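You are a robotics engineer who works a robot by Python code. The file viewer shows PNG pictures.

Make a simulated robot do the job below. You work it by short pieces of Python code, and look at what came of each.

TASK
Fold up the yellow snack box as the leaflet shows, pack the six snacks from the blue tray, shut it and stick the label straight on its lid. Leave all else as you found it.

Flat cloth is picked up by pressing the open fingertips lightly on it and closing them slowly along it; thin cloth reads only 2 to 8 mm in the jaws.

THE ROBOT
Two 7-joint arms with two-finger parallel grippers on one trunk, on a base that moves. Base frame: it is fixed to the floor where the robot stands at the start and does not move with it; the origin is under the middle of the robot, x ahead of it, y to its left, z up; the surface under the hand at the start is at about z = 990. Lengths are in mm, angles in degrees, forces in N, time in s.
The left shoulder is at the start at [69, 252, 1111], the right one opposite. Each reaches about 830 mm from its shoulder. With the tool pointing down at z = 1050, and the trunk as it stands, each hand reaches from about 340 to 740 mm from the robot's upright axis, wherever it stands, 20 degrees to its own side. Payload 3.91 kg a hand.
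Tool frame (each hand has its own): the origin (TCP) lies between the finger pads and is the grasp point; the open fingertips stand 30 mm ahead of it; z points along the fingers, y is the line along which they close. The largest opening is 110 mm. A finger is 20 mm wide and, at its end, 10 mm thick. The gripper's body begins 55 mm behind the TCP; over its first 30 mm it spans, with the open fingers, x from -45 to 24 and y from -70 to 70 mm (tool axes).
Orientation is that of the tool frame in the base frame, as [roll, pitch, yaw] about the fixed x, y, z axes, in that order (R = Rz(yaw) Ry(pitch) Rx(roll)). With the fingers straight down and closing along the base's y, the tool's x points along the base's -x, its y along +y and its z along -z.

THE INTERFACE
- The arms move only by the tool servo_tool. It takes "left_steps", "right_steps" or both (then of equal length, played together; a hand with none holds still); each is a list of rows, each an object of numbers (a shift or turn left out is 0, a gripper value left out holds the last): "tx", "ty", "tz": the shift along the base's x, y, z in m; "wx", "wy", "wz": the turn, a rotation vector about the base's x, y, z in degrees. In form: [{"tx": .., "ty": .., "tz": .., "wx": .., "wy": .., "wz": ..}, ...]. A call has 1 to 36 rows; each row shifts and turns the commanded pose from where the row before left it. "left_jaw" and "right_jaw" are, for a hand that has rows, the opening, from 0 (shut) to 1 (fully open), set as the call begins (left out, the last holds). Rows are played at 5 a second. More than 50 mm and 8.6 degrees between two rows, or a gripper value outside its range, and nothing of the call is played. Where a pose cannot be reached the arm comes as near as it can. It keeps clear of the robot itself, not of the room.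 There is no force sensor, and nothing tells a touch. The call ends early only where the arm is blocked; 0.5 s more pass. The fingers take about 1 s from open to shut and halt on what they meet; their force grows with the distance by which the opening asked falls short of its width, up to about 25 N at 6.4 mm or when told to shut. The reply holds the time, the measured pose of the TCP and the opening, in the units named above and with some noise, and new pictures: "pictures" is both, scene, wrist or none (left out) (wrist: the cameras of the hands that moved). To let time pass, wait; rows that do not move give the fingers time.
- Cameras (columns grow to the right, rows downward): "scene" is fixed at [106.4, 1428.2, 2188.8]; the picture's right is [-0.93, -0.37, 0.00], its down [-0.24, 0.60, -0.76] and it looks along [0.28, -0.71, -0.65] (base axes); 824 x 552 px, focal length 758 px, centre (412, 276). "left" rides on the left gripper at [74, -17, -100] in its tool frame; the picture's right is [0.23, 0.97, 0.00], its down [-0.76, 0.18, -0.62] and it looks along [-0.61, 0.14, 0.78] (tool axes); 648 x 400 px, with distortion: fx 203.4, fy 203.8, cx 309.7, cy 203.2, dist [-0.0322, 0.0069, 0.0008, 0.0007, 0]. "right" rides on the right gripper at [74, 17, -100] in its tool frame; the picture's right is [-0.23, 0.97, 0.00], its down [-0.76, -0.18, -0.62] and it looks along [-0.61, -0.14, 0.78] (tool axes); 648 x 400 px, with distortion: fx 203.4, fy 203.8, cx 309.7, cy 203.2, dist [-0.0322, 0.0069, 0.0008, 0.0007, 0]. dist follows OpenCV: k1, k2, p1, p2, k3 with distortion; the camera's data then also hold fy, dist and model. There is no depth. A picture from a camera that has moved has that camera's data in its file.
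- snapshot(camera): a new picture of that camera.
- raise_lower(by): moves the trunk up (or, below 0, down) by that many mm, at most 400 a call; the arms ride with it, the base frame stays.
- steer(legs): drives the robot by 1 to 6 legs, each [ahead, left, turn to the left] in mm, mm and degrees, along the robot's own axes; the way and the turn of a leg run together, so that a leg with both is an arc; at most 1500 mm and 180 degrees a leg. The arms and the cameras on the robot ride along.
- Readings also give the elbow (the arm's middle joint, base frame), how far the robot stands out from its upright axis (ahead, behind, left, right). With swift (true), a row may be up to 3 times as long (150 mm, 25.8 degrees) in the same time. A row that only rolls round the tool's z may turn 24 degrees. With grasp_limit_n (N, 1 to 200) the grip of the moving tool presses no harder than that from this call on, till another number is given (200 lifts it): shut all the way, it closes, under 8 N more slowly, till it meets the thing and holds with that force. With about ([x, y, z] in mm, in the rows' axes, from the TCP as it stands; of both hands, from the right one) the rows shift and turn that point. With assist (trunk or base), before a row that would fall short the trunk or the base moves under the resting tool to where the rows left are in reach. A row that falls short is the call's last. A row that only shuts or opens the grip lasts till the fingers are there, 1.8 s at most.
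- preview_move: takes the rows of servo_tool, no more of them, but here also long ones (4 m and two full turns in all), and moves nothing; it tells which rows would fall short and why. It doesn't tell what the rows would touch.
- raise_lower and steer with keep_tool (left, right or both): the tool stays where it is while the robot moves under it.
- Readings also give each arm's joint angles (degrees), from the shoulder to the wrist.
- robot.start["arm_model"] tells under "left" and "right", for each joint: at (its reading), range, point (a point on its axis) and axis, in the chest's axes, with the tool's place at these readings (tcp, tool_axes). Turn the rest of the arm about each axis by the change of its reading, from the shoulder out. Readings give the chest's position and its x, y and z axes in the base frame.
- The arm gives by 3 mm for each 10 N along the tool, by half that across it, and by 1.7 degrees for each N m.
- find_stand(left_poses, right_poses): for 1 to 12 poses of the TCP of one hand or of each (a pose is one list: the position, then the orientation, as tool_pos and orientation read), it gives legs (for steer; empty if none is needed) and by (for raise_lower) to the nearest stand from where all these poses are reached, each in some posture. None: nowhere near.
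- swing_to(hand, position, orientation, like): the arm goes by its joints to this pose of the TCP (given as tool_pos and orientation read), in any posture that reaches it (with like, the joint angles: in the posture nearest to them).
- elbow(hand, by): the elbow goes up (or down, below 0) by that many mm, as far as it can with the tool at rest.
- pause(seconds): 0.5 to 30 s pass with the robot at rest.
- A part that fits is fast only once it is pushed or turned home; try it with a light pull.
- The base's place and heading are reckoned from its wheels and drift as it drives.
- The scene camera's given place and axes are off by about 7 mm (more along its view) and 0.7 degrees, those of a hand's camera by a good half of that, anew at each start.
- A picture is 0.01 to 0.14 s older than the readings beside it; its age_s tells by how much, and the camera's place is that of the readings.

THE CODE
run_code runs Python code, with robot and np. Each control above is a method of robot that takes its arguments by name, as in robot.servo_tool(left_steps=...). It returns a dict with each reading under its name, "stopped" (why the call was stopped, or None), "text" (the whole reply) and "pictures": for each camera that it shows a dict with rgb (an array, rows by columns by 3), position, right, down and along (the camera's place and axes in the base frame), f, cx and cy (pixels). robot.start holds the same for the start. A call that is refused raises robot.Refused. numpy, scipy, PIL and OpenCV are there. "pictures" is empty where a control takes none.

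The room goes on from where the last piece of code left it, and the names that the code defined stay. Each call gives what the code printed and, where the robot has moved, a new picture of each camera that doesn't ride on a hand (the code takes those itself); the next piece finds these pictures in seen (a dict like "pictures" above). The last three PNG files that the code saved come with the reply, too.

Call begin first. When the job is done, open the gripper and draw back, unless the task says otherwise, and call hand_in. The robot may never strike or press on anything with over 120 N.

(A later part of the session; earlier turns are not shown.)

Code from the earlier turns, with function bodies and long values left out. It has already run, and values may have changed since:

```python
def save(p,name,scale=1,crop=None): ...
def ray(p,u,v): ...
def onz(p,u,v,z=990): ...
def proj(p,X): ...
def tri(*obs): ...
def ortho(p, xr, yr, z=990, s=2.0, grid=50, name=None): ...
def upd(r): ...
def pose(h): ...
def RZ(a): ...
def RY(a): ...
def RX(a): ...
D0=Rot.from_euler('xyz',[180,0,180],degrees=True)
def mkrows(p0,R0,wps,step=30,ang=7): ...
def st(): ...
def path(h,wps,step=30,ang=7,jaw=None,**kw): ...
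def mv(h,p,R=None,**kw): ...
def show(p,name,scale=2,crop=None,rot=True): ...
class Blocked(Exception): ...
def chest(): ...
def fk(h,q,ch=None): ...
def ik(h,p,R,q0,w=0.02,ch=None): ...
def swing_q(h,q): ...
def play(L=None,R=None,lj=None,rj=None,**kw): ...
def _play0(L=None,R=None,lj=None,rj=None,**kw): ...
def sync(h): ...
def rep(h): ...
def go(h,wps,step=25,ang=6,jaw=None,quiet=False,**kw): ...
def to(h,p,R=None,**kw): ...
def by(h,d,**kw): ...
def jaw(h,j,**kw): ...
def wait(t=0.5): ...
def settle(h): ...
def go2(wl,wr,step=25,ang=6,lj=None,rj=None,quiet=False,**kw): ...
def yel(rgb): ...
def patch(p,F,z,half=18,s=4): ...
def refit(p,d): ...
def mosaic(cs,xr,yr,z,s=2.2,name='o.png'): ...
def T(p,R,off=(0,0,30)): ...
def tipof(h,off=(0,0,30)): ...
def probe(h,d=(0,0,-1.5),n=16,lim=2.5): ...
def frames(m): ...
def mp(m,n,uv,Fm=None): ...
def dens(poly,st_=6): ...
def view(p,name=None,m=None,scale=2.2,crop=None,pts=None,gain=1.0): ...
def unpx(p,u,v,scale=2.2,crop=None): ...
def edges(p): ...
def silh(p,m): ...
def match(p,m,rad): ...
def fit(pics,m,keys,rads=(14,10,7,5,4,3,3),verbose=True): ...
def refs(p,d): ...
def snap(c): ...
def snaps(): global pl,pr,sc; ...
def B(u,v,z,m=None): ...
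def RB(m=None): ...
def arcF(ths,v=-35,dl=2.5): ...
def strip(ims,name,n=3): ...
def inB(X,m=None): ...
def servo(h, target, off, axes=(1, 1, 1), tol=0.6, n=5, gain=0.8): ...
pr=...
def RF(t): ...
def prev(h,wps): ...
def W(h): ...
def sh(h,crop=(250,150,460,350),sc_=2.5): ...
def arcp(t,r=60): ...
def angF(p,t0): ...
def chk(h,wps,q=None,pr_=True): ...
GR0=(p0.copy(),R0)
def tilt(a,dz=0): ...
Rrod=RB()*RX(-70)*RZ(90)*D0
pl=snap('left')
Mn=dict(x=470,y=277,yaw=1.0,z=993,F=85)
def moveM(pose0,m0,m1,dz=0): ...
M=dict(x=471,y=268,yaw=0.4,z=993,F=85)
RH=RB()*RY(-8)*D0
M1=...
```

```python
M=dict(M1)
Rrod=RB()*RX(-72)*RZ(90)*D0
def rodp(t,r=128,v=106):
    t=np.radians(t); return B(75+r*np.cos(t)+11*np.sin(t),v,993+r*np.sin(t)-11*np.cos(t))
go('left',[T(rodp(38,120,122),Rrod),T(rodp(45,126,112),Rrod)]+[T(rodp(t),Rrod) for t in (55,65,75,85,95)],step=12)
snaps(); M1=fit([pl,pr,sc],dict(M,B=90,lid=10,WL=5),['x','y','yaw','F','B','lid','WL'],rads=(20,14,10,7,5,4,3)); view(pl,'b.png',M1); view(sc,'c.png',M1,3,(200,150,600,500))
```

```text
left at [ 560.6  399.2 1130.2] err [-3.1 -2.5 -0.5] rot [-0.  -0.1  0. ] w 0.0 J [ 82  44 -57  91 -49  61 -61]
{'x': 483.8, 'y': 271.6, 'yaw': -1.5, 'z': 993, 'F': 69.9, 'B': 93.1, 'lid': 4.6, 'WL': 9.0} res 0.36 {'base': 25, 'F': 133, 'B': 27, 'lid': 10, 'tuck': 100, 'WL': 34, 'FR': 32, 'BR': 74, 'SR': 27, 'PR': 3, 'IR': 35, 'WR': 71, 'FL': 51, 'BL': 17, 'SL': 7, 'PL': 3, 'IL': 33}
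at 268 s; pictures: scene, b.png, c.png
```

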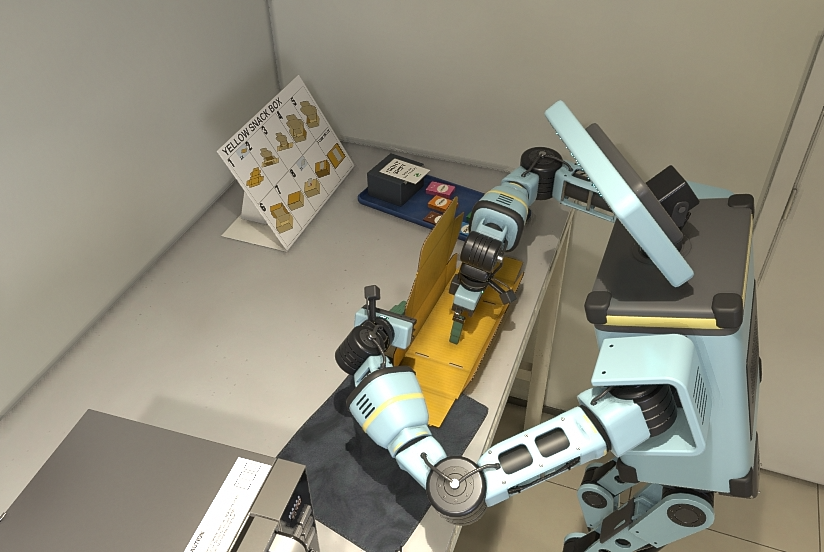

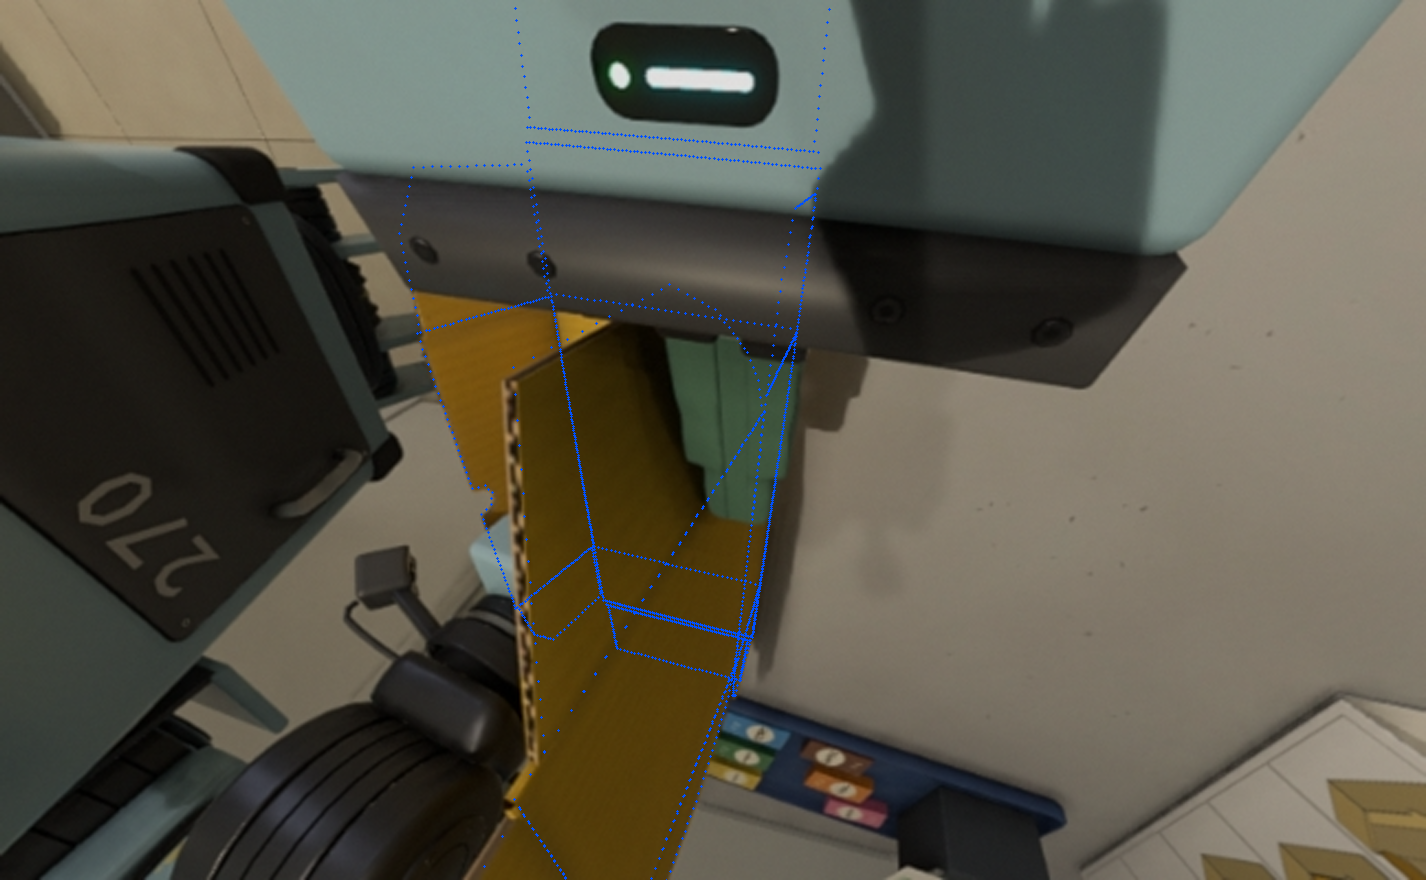

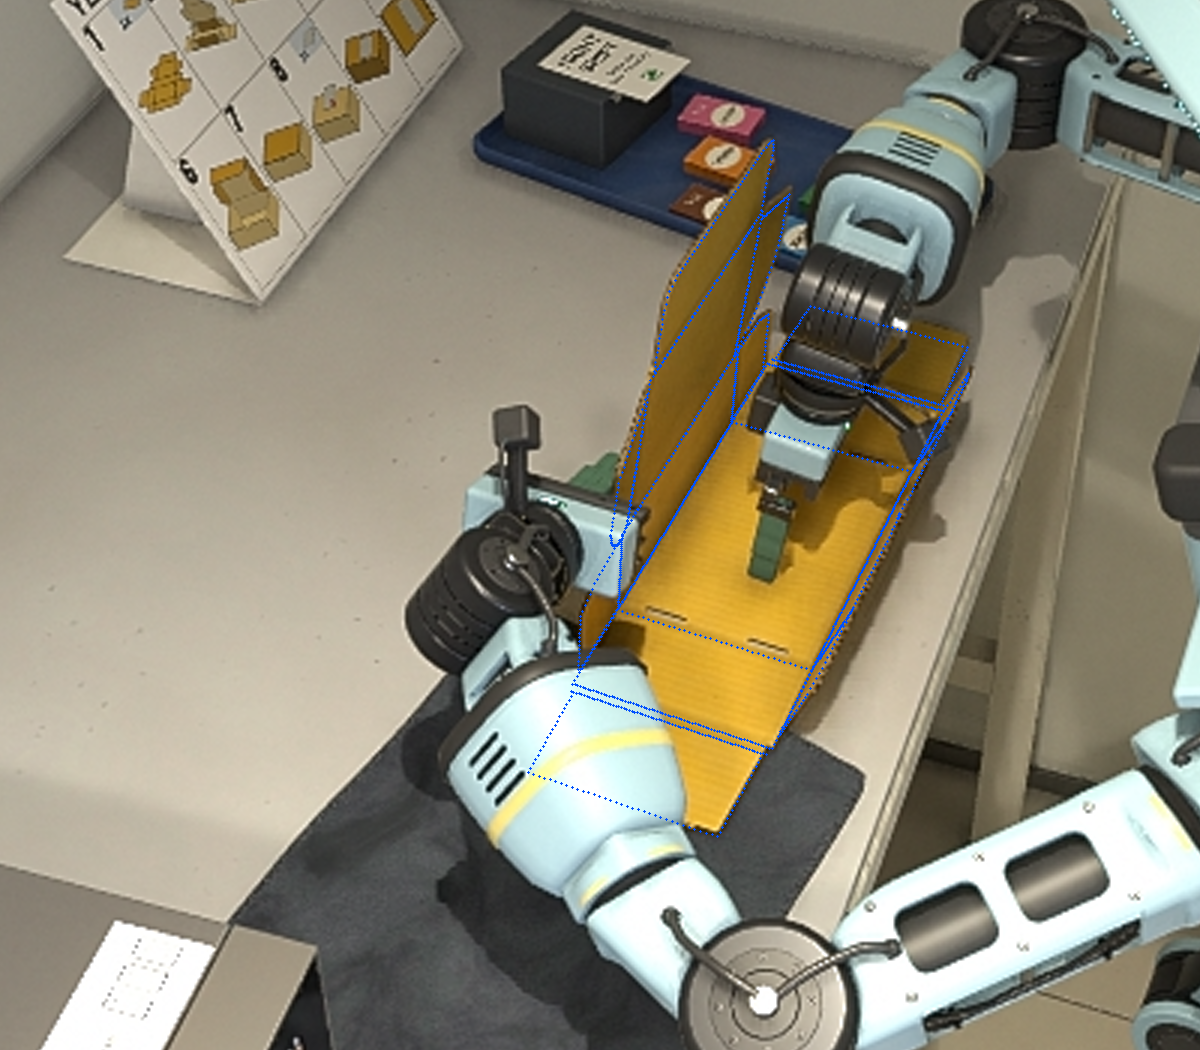

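```python
M=dict(M1)
go('left',[T(rodp(t),Rrod) for t in (85,75,65,55)],step=15)
by('right',[0,0,25],step=10)
RH2=RB()*RX(25)*RZ(-90)*D0; print(RH2.as_matrix().T)
w=[T(B(0,-40,1110),RH),T(B(0,-150,1110),RB()*RZ(-60)*D0),T(B(3,-232,1060),RH2)]
chk('right',w)
go('right',w)
snaps(); M1=fit([pl,pr,sc],dict(M,B=55,lid=3,WL=5),['x','y','yaw','pitch','z','F','B','lid','WL'],rads=(20,14,10,7,5,4,3)); view(pr,'b.png',M1); view(sc,'c.png',M1,3,(200,150,600,500))
```

```text
left at [ 642.2  400.9 1098.2] err [-2.6 -1.1 -2.6] rot [0.1 0.1 0.1] w 0.0 J [ 85  31 -57  64 -49  72 -73]
right at [ 468.   255.5 1038.4] err [-1.8 -2.5 -5.8] rot [ 0.3 -0.1  0. ] w 110.3 J [110  19 -91 107 -96  88 -93]
[[ 0.   0.9  0.4]
 [ 1.  -0.   0. ]
 [ 0.   0.4 -0.9]]
[119  22 -84 104 -85  96 -98] err 0.0 elbow [ 388.  -67. 1283.] wrist [ 452.  231. 1328.]
[120  38 -86 107 -77  98 -49] err 0.0 elbow [ 347. -152. 1280.] wrist [ 480.  122. 1330.]
[108  64 -84 111 -70  78 -43] err 0.0 elbow [ 247. -255. 1223.] wrist [ 478.  -53. 1259.]
right at [ 478.8   24.5 1082.7] err [-1.7 -2.4 -4.5] rot [-0.1 -0.2 -0.1] w 110.3 J [106  64 -82 111 -71  78 -42]
{'x': 476.6, 'y': 268.1, 'yaw': 0.1, 'z': 995.5, 'F': 71.4, 'B': 49.5, 'lid': 6.9, 'WL': 8.6, 'pitch': -1.6} res 0.63 {'F': 154, 'FL': 47, 'WL': 84, 'FR': 113, 'BR': 78, 'SR': 14, 'PR': 8, 'IR': 276, 'WR': 94, 'lid': 6, 'tuck': 107, 'BL': 39, 'SL': 9, 'PL': 5, 'IL': 28}
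at 278 s; pictures: scene, b.png, c.png
```

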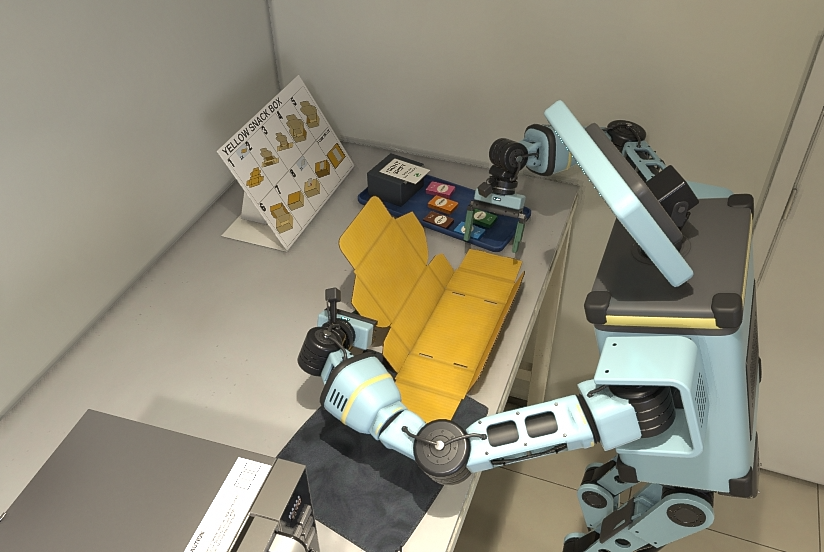

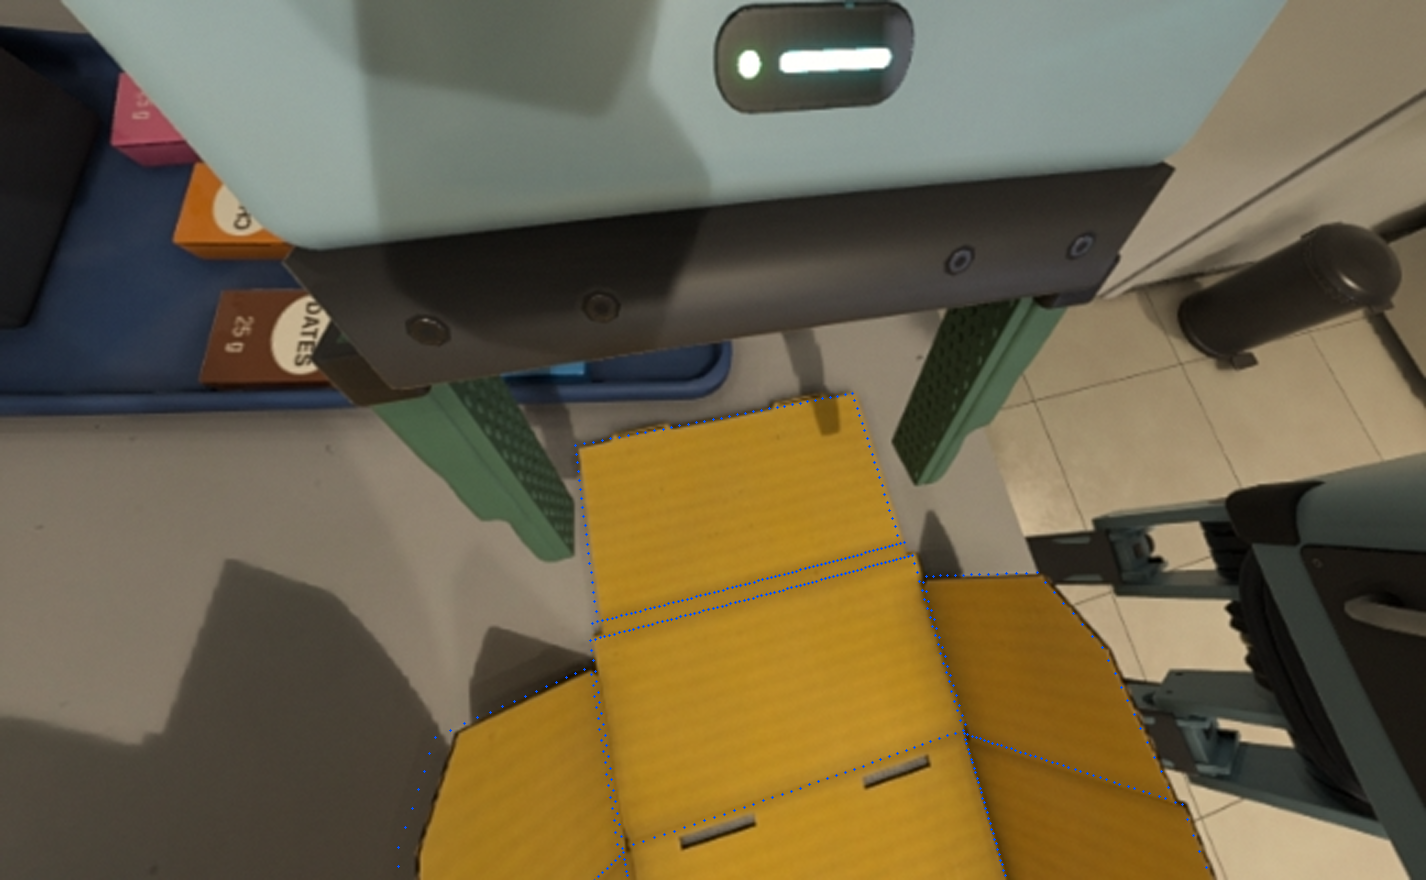

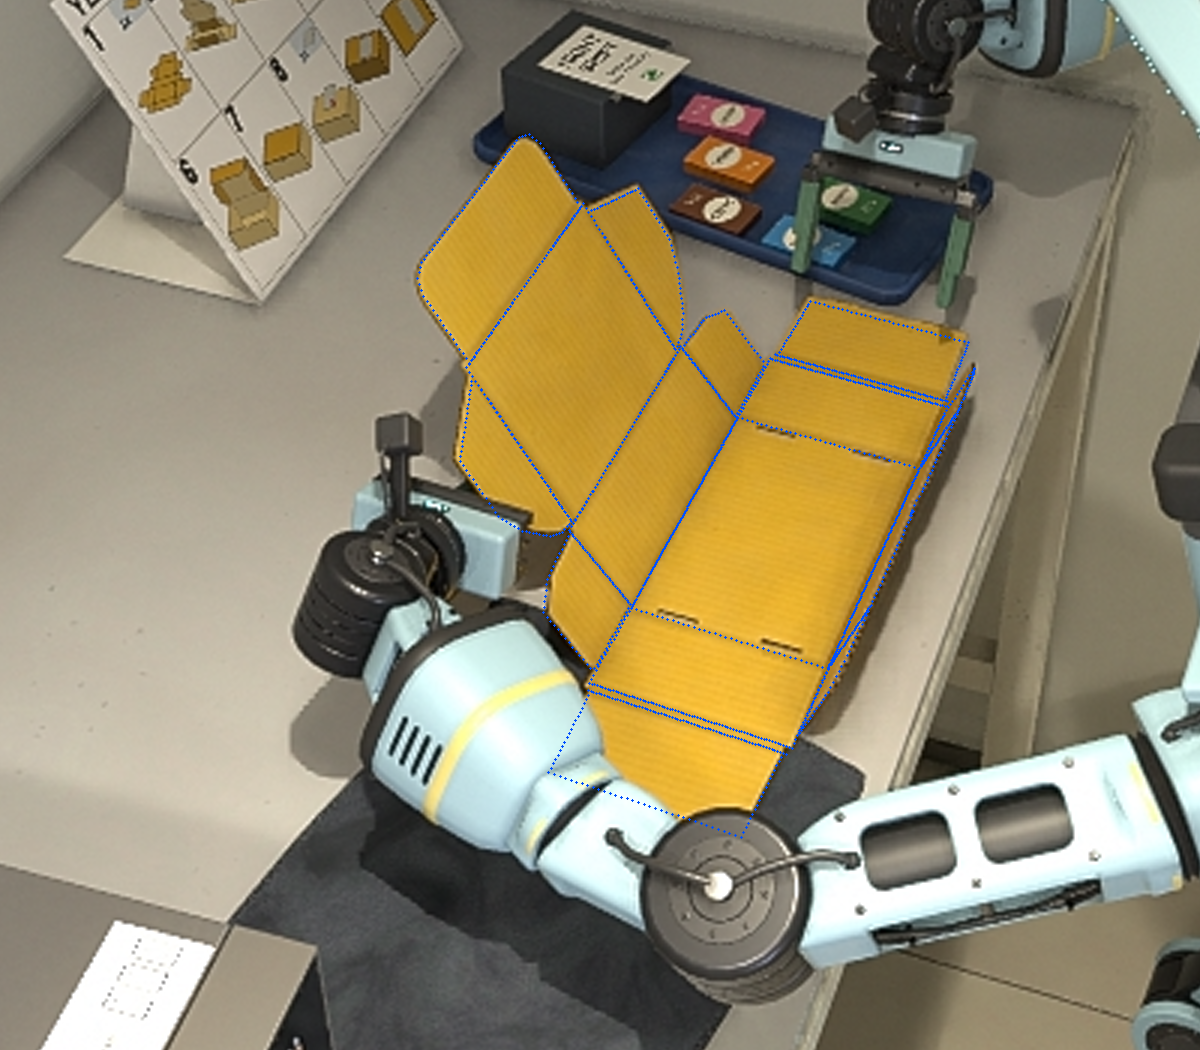

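```python
M=dict(M1,z=993,pitch=0); sync('right')
RH2=RB()*RX(25)*RZ(-90)*D0; Rrod=RB()*RX(-72)*RZ(90)*D0
to('right',*T(B(0,-207,1015),RH2)); servo('right',B(0,-207,1015),(0,0,30),tol=1); to('right',*T(B(0,-207,991),RH2),step=6)
go('left',[T(rodp(t),Rrod) for t in (60,70,80,90,100,110,120)],step=15)
snaps(); M1=fit([pl,pr,sc],dict(M,B=117,lid=6,WL=9),['x','y','yaw','pitch','roll','z','F','B','lid','WL'],rads=(20,14,10,7,5,4,3)); view(pr,'b.png',M1); view(sc,'c.png',M1,3,(200,150,600,500))
```

```text
right at [ 476.2   49.6 1042. ] err [-0.7  1.1 -0.2] rot [ 0.3 -0.  -0.3] w 110.3 J [104  62 -86 112 -74  72 -42]
servo left [-0.8 -0.5 -0.6]
right at [ 478.2   47.  1024.4] err [ 1.3 -1.5  6.2] rot [ 0.4  0.1 -0. ] w 109.9 J [102  62 -87 112 -76  70 -44]
left at [ 495.   403.3 1117.3] err [-2.   0.6 -1.3] rot [ 0.  -0.1  0.3] w 0.0 J [ 76  54 -56 109 -51  51 -56]
{'x': 469.7, 'y': 269.5, 'yaw': 2.4, 'z': 995.6, 'F': 70.7, 'B': 116.8, 'lid': 3.0, 'WL': 4.6, 'pitch': 0.1, 'roll': 1.0} res 0.27 {'base': 96, 'B': 97, 'lid': 1, 'tuck': 73, 'WL': 3, 'BR': 77, 'SR': 84, 'PR': 5, 'IR': 76, 'WR': 69, 'FR': 74, 'F': 77, 'FL': 44, 'SL': 7, 'PL': 2, 'IL': 23}
at 283 s; pictures: scene, b.png, c.png
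```

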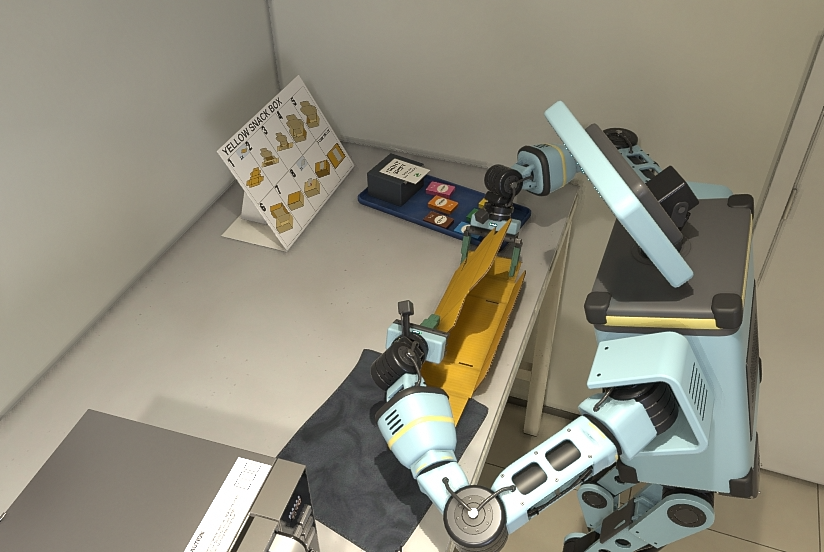

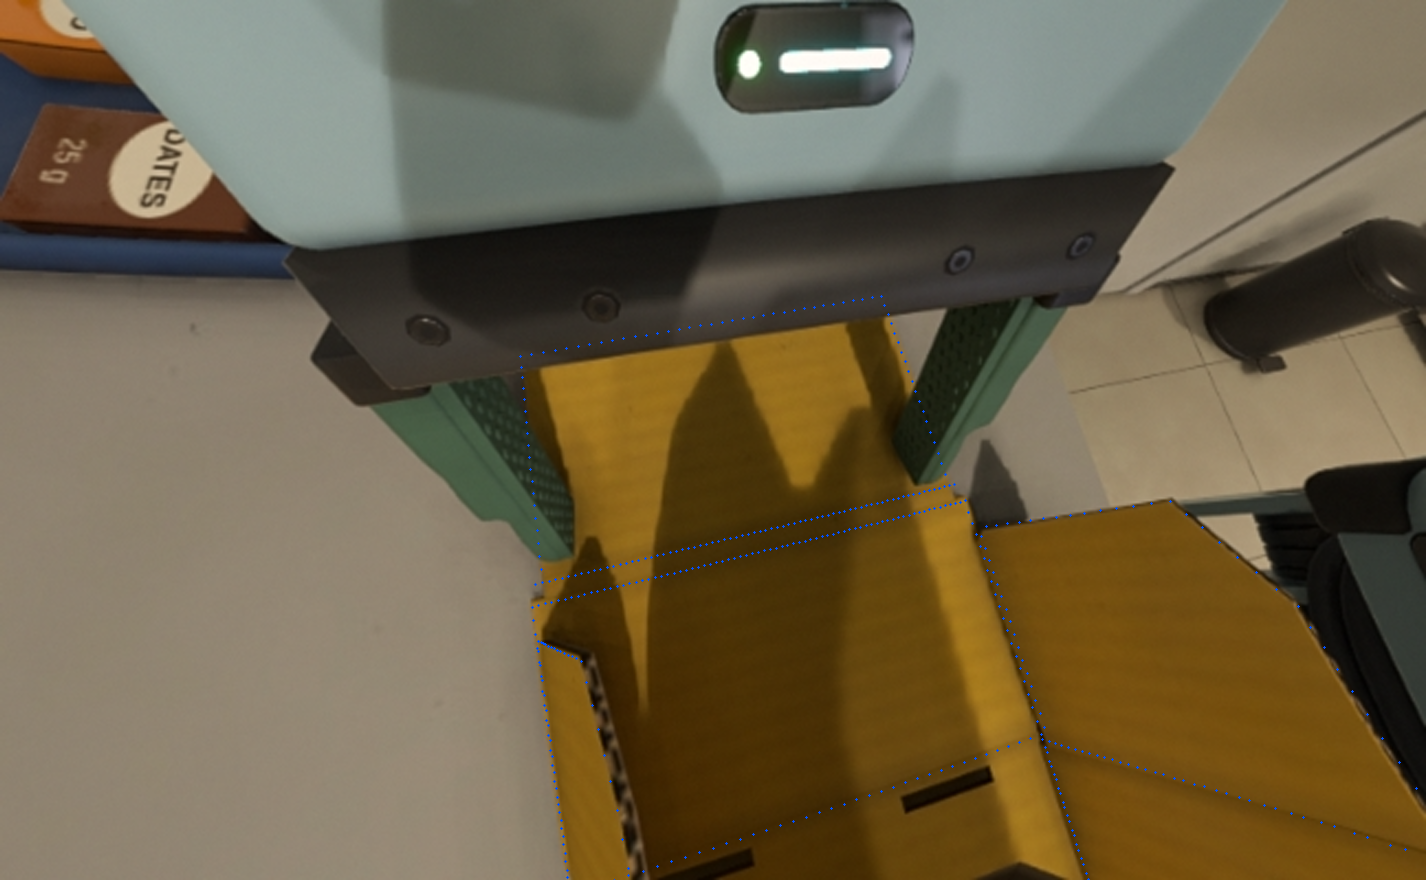

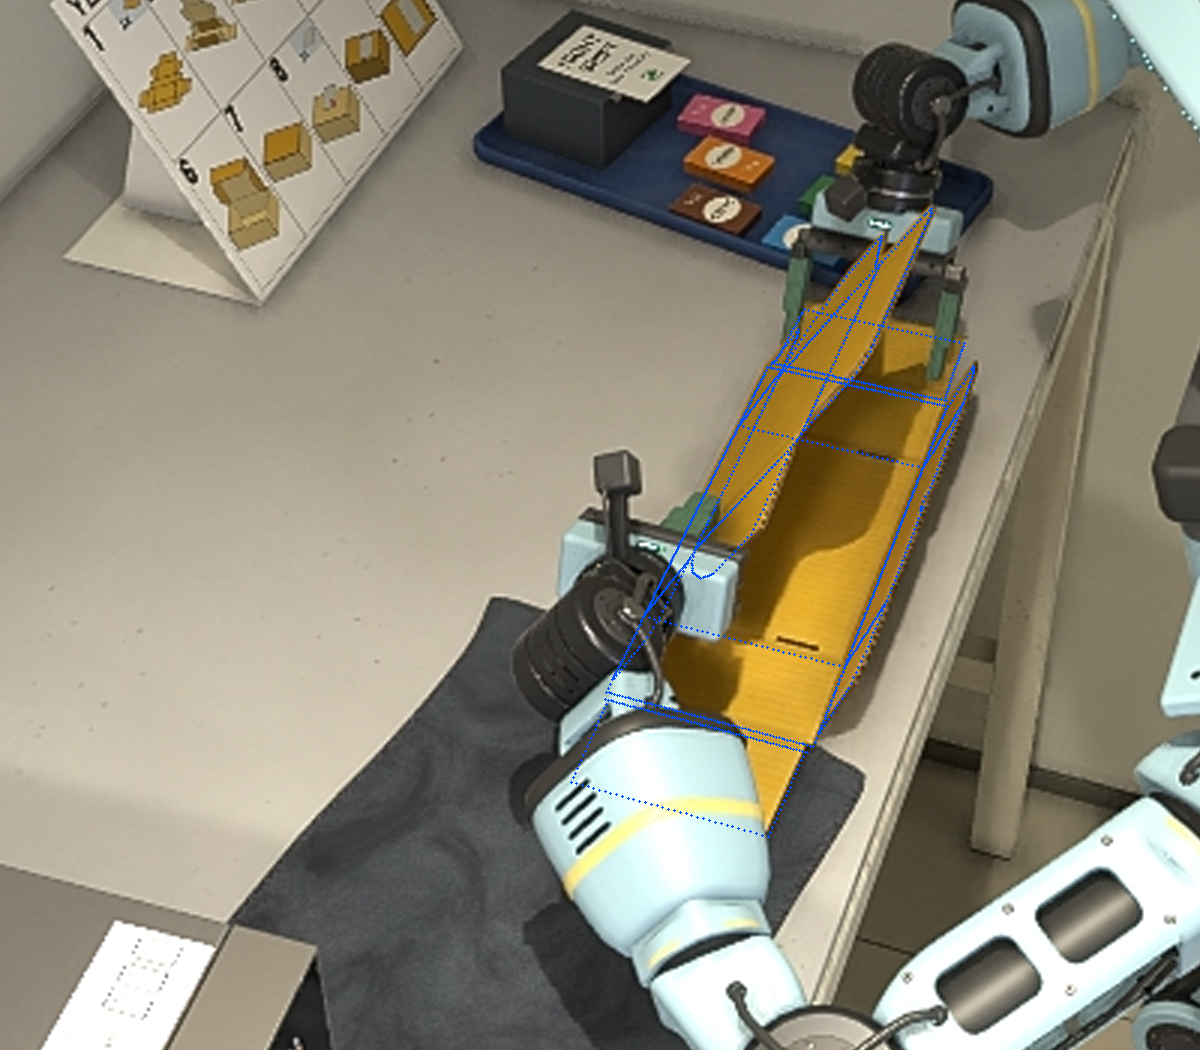

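```python
M=dict(M1,z=993,pitch=0,roll=0); Rrod=RB()*RX(-72)*RZ(90)*D0
go('left',[T(rodp(t),Rrod) for t in (125,130,133)],step=10)
snaps(); M1=fit([pl,pr,sc],dict(M,B=131),['x','y','yaw','pitch','roll','z','F','B','lid'],rads=(14,10,7,5,4,3))
go('left',[T(rodp(t),Rrod) for t in (120,110,100,90,80,72)],step=15); wait(1.5)
snaps(); M1=fit([pl,pr,sc],dict(M1,B=88,lid=0,WL=0),['x','y','yaw','pitch','roll','z','F','B','lid','WL'],rads=(20,14,10,7,5,4,3)); view(sc,'c.png',M1,3,(200,150,600,500))
```

```text
left at [ 460.4  404.9 1102.5] err [ 0.6  1.1 -0.9] rot [ 0.1 -0.4  0.4] w 0.0 J [ 73  60 -58 118 -52  43 -55]
{'x': 459.6, 'y': 270.5, 'yaw': 4.5, 'z': 995.1, 'F': 73.1, 'B': 126.8, 'lid': 3.4, 'WL': 4.6, 'pitch': -2.0, 'roll': 0.2} res 0.34 {'base': 122, 'B': 122, 'lid': 8, 'tuck': 91, 'WL': 21, 'BR': 39, 'SR': 82, 'PR': 5, 'IR': 53, 'WR': 107, 'FR': 53, 'F': 76, 'FL': 42, 'SL': 6, 'PL': 3, 'IL': 27}
left at [ 587.9  407.3 1121.1] err [-1.1 -1.9  0.5] rot [ 0.1 -0.2  0.1] w 0.0 J [ 82  43 -58  87 -50  59 -62]
{'x': 463.8, 'y': 269.9, 'yaw': 4.5, 'z': 993.2, 'F': 68.4, 'B': 84.4, 'lid': 0.5, 'WL': 7.6, 'pitch': -0.2, 'roll': -0.4} res 0.36 {'base': 42, 'F': 79, 'B': 41, 'lid': 11, 'WL': 81, 'BR': 77, 'SR': 29, 'PR': 6, 'IR': 101, 'WR': 81, 'FR': 74, 'tuck': 103, 'FL': 43, 'BL': 37, 'SL': 6, 'PL': 2, 'IL': 53}
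at 289 s; pictures: scene, c.png
```

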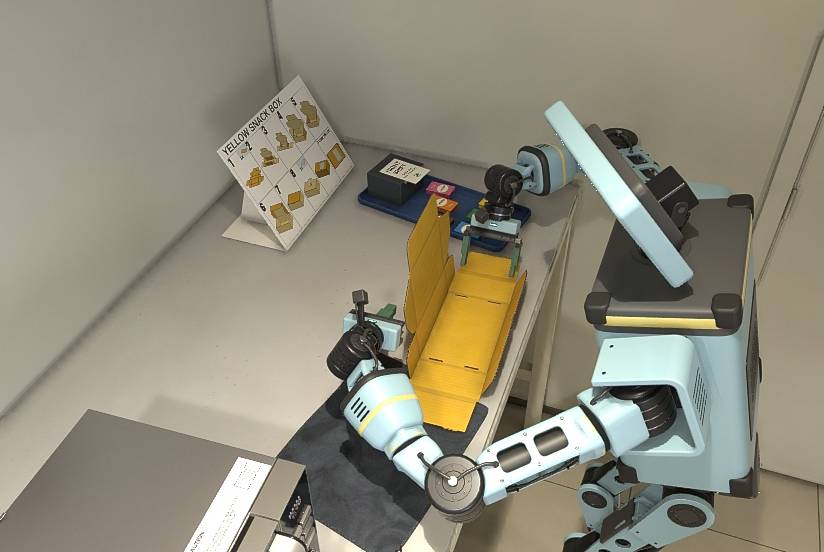

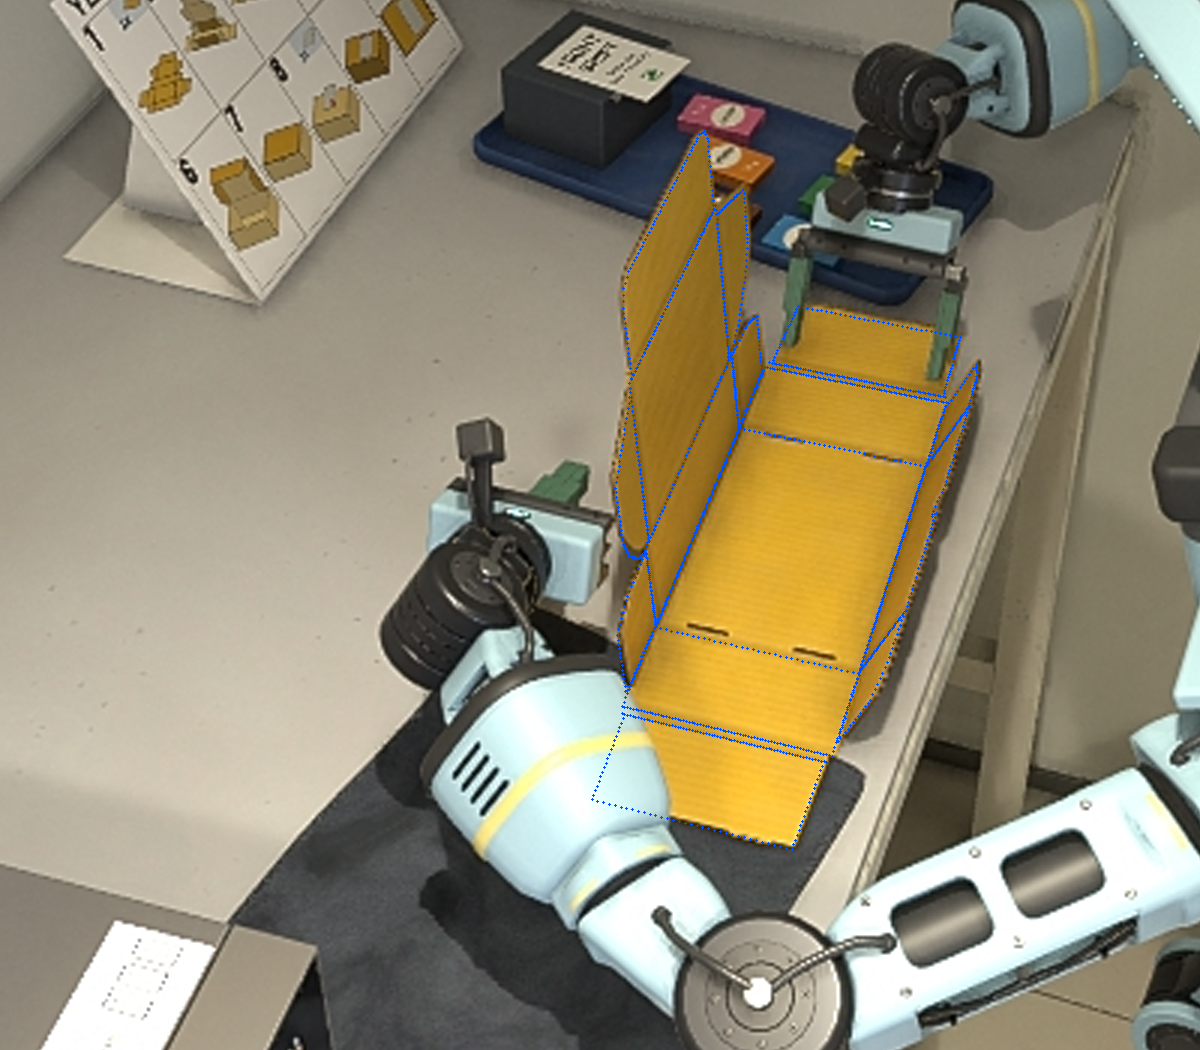

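```python
M=dict(M1,z=993,pitch=0,roll=0); Rrod=RB()*RX(-72)*RZ(90)*D0
go('left',[T(rodp(t),Rrod) for t in (85,100,112,122,130,137)],step=22)
snaps(); M1=fit([pl,pr,sc],dict(M,B=133,x=M['x']-5,yaw=M['yaw']+1.5),['x','y','yaw','pitch','roll','z','F','B','lid'],rads=(14,10,7,5,4,3))
go('left',[T(rodp(t),Rrod) for t in (125,112,100,90,80,74)],step=20); wait(1.5)
snaps(); M1=fit([pl,pr,sc],dict(M1,B=88,lid=0,WL=0),['x','y','yaw','pitch','roll','z','F','B','lid','WL'],rads=(20,14,10,7,5,4,3)); view(sc,'c.png',M1,3,(200,150,600,500))
```

```text
left at [ 442.   403.2 1097.2] err [-0.2  0.1 -0.4] rot [-0.1 -0.1  0.2] w 0.0 J [ 72  63 -59 123 -54  38 -52]
{'x': 458.5, 'y': 270.6, 'yaw': 4.8, 'z': 994.7, 'F': 72.9, 'B': 133.8, 'lid': 3.1, 'WL': 7.6, 'pitch': -1.7, 'roll': -0.1} res 0.37 {'base': 102, 'B': 101, 'lid': 11, 'tuck': 126, 'WL': 20, 'BR': 29, 'SR': 82, 'PR': 5, 'IR': 61, 'WR': 102, 'FR': 29, 'F': 40, 'FL': 44, 'SL': 5, 'PL': 3, 'IL': 30}
left at [ 573.   413.2 1120.1] err [-0.8 -0.3 -2.2] rot [-0.1 -0.  -0.1] w 0.0 J [ 80  47 -56  92 -51  56 -59]
{'x': 461.7, 'y': 270.7, 'yaw': 4.8, 'z': 994.2, 'F': 69.7, 'B': 91.6, 'lid': 2.0, 'WL': 7.3, 'pitch': -0.5, 'roll': -0.1} res 0.29 {'base': 31, 'F': 75, 'B': 30, 'lid': 13, 'WL': 78, 'BR': 63, 'SR': 34, 'PR': 5, 'IR': 103, 'WR': 82, 'FR': 74, 'tuck': 84, 'FL': 44, 'BL': 33, 'SL': 5, 'PL': 3, 'IL': 50}
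at 296 s; pictures: scene, c.png
```

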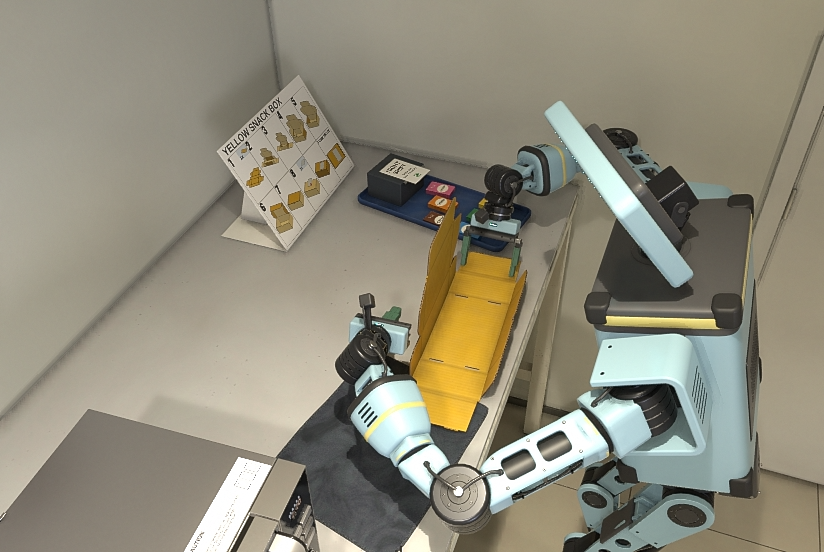

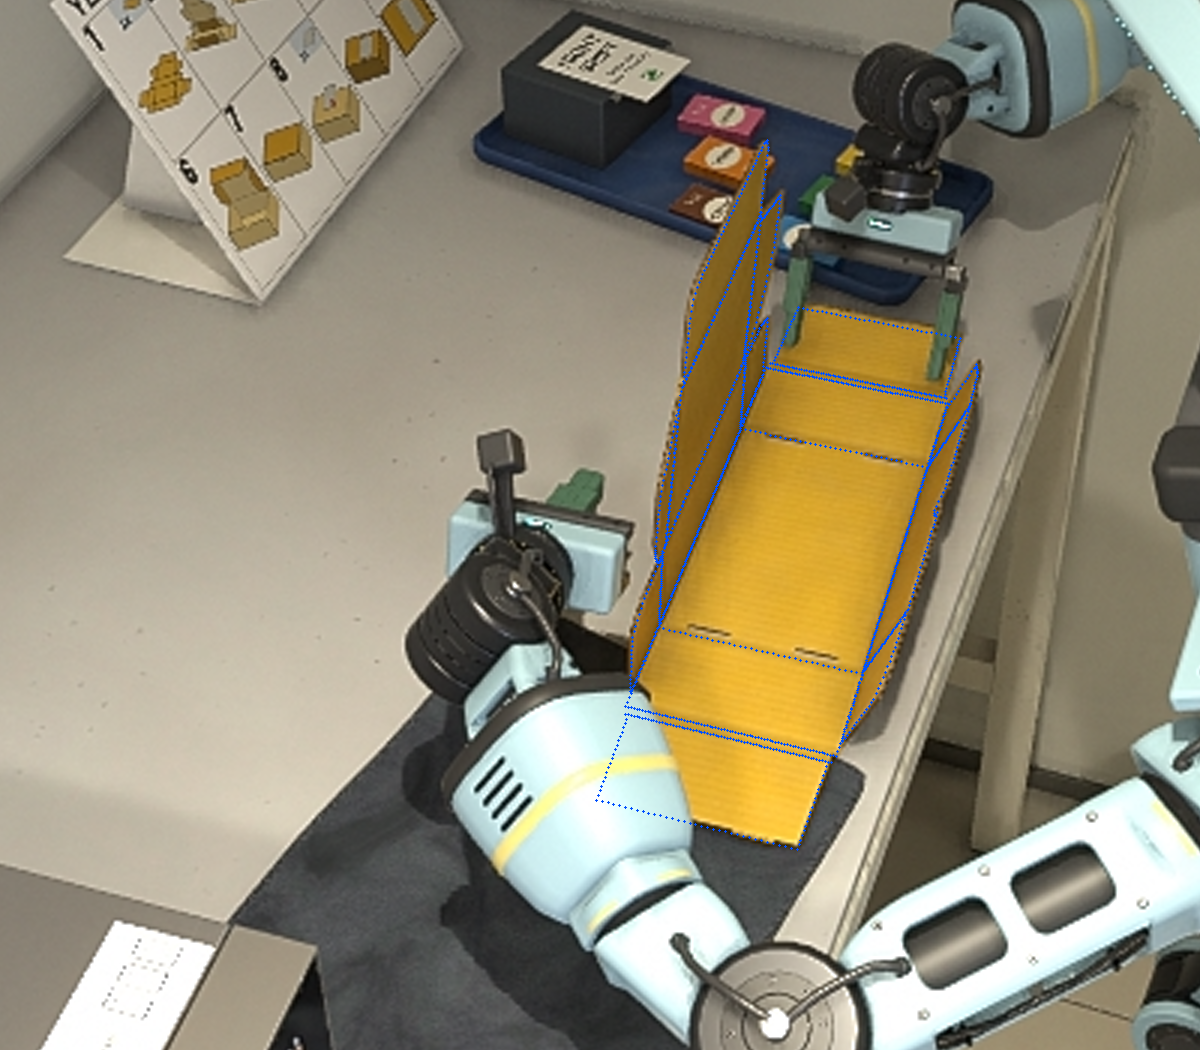

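```python
M=dict(M1,z=993,pitch=0,roll=0)
RD=RB()*D0; KO=(-10,0,30)
w=[T(B(110,230,1120),Rrod),T(B(-20,230,1130),RB()*RX(-30)*RZ(45)*D0),T(B(-120,130,1110),RD),T(B(-122,-30,1100),RD)]
chk('left',w); go('left',w); 
def arcq(t,v=-30,r=58): 
    t=np.radians(t); return B(-75-r*np.cos(t)-1.5*np.sin(t),v,993+r*np.sin(t)-1.5*np.cos(t))
to('left',*T(B(-112,-30,1050),RD,KO)); servo('left',B(-112,-30,1050),KO,tol=1)
go('left',[T(arcq(t),RD,KO) for t in (70,80,90,100,110,120,127,132)],step=12)
snaps(); M1=fit([pl,pr,sc],dict(M,F=131),['x','y','yaw','pitch','roll','z','F','B','lid'],rads=(14,10,7,5,4,3)); view(pr,'a.png',M1)
go('left',[T(arcq(t),RD,KO) for t in (120,105,90,75,62)],step=15); wait(1)
snaps(); M1=fit([pl,pr,sc],dict(M1,F=88),['x','y','yaw','pitch','roll','z','F','B','lid'],rads=(14,10,7,5,4,3)); view(pr,'b.png',M1)
```

```text
[ 75  60 -50  90 -41  68 -69] err 0.0 elbow [ 247.  812. 1134.] wrist [ 536.  718. 1188.]
[ 92  65 -52 123 -68  87 -70] err 0.0 elbow [ 238.  827. 1192.] wrist [ 413.  608. 1321.]
[107  30 -66 132 -73 107 -70] err 0.0 elbow [ 379.  678. 1230.] wrist [ 331.  390. 1330.]
[110   3 -74 110 -81 104 -67] err 0.0 elbow [ 410.  522. 1242.] wrist [ 343.  231. 1320.]
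left at [ 341.4  229.4 1130.1] err [-1.2 -1.1  0.1] rot [-0.2 -0.1  0.1] w 0.0 J [118   4 -81 110 -76  96 -68]
left at [ 342.2  228.7 1078.6] err [-0.4 -1.8 -1.4] rot [-0.2 -0.1  0.1] w 0.0 J [114   4 -86 112 -82  92 -67]
servo left [ 0.1 -0.1  0.1]
left at [ 416.5  237.7 1069.5] err [-0.6  0.9  2.4] rot [-0.2  0.2  0.2] w 0.0 J [112   7 -88 101 -84  92 -80]
{'x': 464.2, 'y': 270.4, 'yaw': 3.7, 'z': 994.1, 'F': 122.3, 'B': 92.9, 'lid': 1.0, 'WL': 7.3, 'pitch': 0.2, 'roll': 0.2} res 0.41 {'base': 116, 'F': 133, 'SL': 51, 'PL': 5, 'IL': 149, 'SR': 85, 'PR': 5, 'IR': 93, 'FR': 87, 'BR': 23, 'lid': 9, 'tuck': 93, 'FL': 4, 'BL': 37, 'WL': 59, 'WR': 28}
left at [ 351.1  232.2 1073.6] err [0.  0.9 0.1] rot [-0.2 -0.2  0.1] w 0.0 J [113   5 -86 111 -83  92 -68]
{'x': 463.2, 'y': 270.4, 'yaw': 3.8, 'z': 992.8, 'F': 84.0, 'B': 90.5, 'lid': 2.7, 'WL': 7.3, 'pitch': -0.8, 'roll': -0.0} res 0.42 {'base': 79, 'F': 83, 'FL': 28, 'SL': 56, 'PL': 6, 'IL': 128, 'SR': 42, 'PR': 5, 'IR': 52, 'FR': 53, 'BR': 41, 'lid': 8, 'tuck': 85, 'BL': 37, 'WL': 55, 'WR': 41}
at 310 s; pictures: scene, a.png, b.png
```

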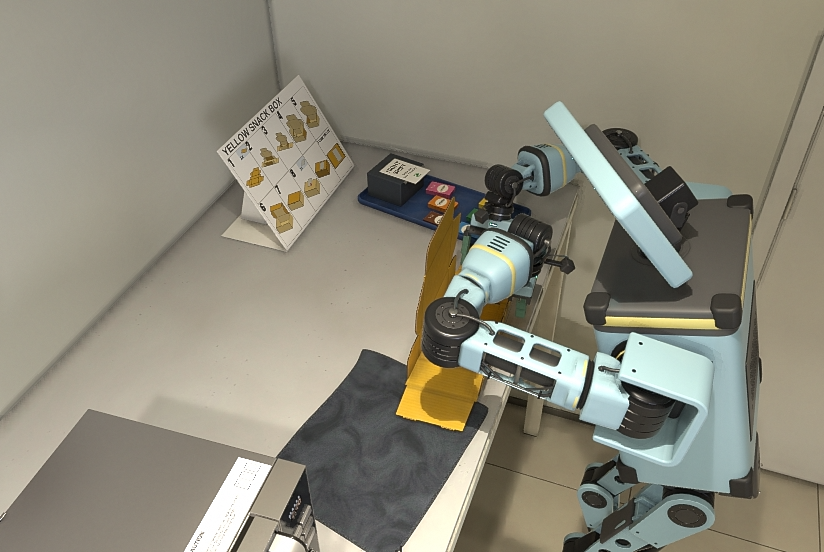

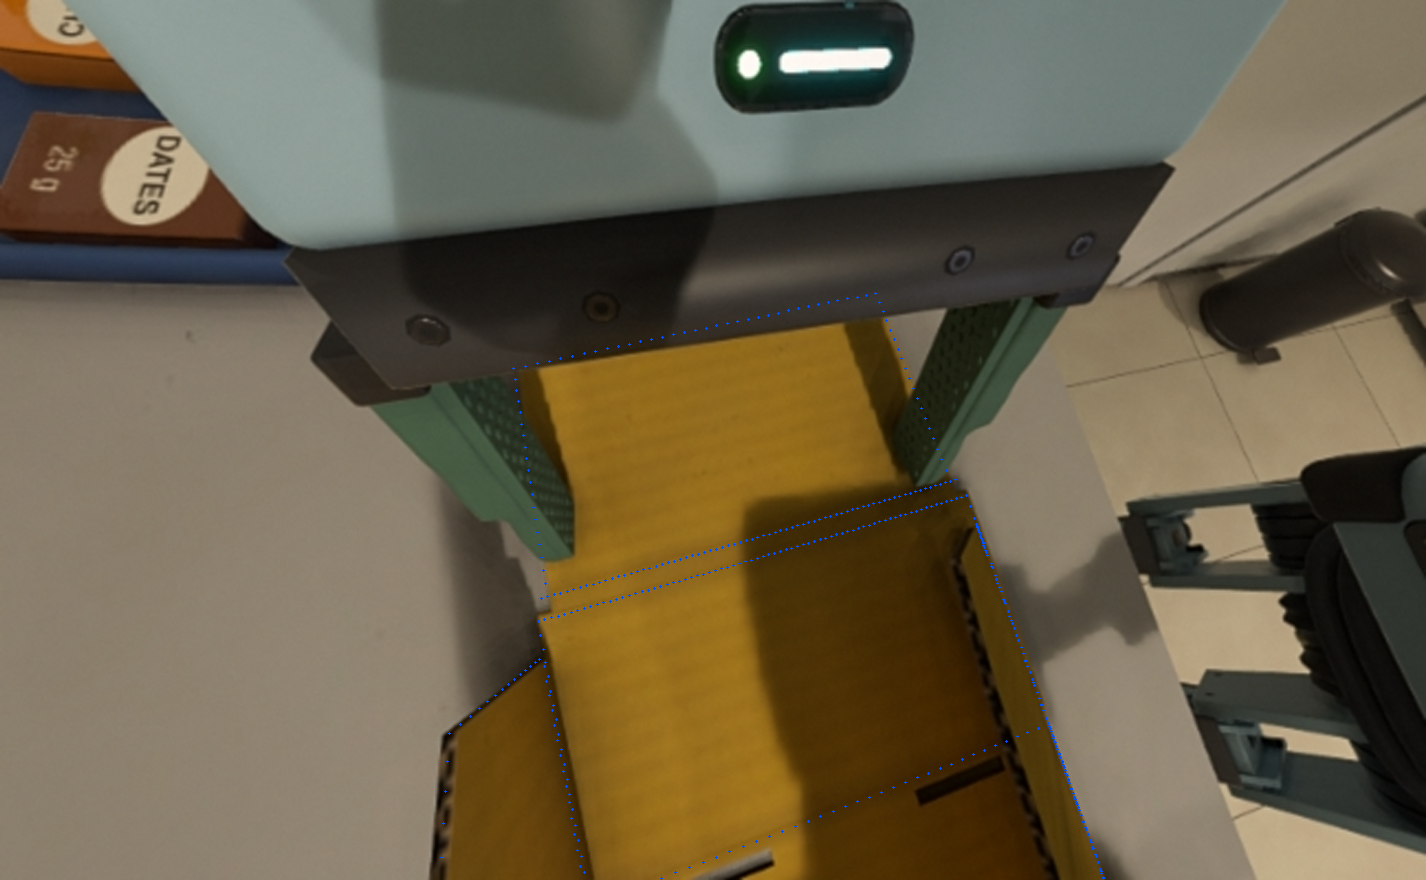

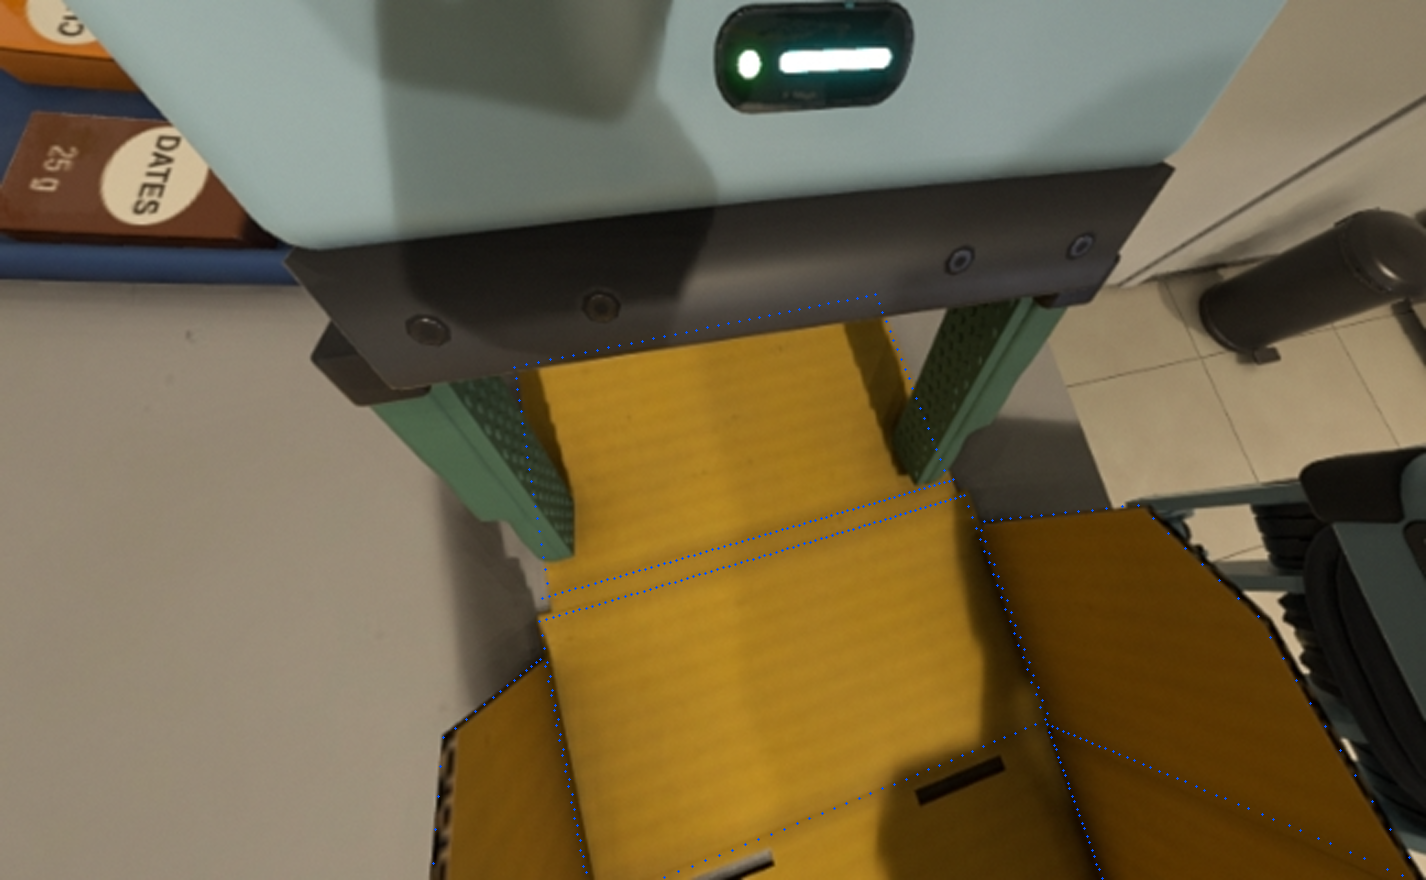

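```python
go('left',[T(arcq(t),RD,KO) for t in (80,100,115,128,135,139.5)],step=18)
go('left',[T(arcq(t),RD,KO) for t in (125,105,90,75,66)],step=20); wait(1)
by('left',[-10,0,60]); to('left',*T(B(-70,120,1130),RD),jaw=1)
snaps(); M1=fit([pl,pr,sc],dict(M1,F=89,pitch=0,roll=0),['x','y','yaw','z','F','B','lid','SL','FL','FR','BL','BR'],rads=(14,10,7,5,4,3)); view(pl,'b.png',M1); view(sc,'c.png',M1,3,(200,150,600,500))
```

```text
left at [ 420.9  237.9 1062.7] err [-1.6  0.6  0.9] rot [-0.2  0.1 -0. ] w 0.0 J [111   7 -88 100 -85  92 -82]
left at [ 354.1  231.8 1075.5] err [-0.5  0.2  0.1] rot [-0.1 -0.2  0.1] w 0.0 J [113   5 -87 111 -83  91 -69]
left at [ 344.1  232.6 1135. ] err [-0.5  1.  -0.4] rot [-0.1 -0.1  0.1] w 0.0 J [118   5 -80 110 -76  96 -68]
left at [ 382.   386.9 1161.5] err [0.1 2.5 1.5] rot [ 0.  -0.2  0.1] w 110.0 J [121  33 -79 122 -70  99 -83]
{'x': 463.0, 'y': 270.2, 'yaw': 3.8, 'z': 992.0, 'F': 89.7, 'B': 90.8, 'lid': 3.0, 'WL': 7.3, 'pitch': 0, 'roll': 0, 'SL': 1.6, 'FL': -2.0, 'FR': -0.5, 'BL': -0.9, 'BR': 0.3} res 0.54 {'base': 139, 'F': 140, 'FL': 25, 'BL': 50, 'SL': 19, 'PL': 5, 'IL': 143, 'FR': 94, 'BR': 47, 'SR': 63, 'PR': 8, 'IR': 50, 'lid': 9, 'tuck': 95, 'WL': 59, 'WR': 36}
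at 317 s; pictures: scene, b.png, c.png
```

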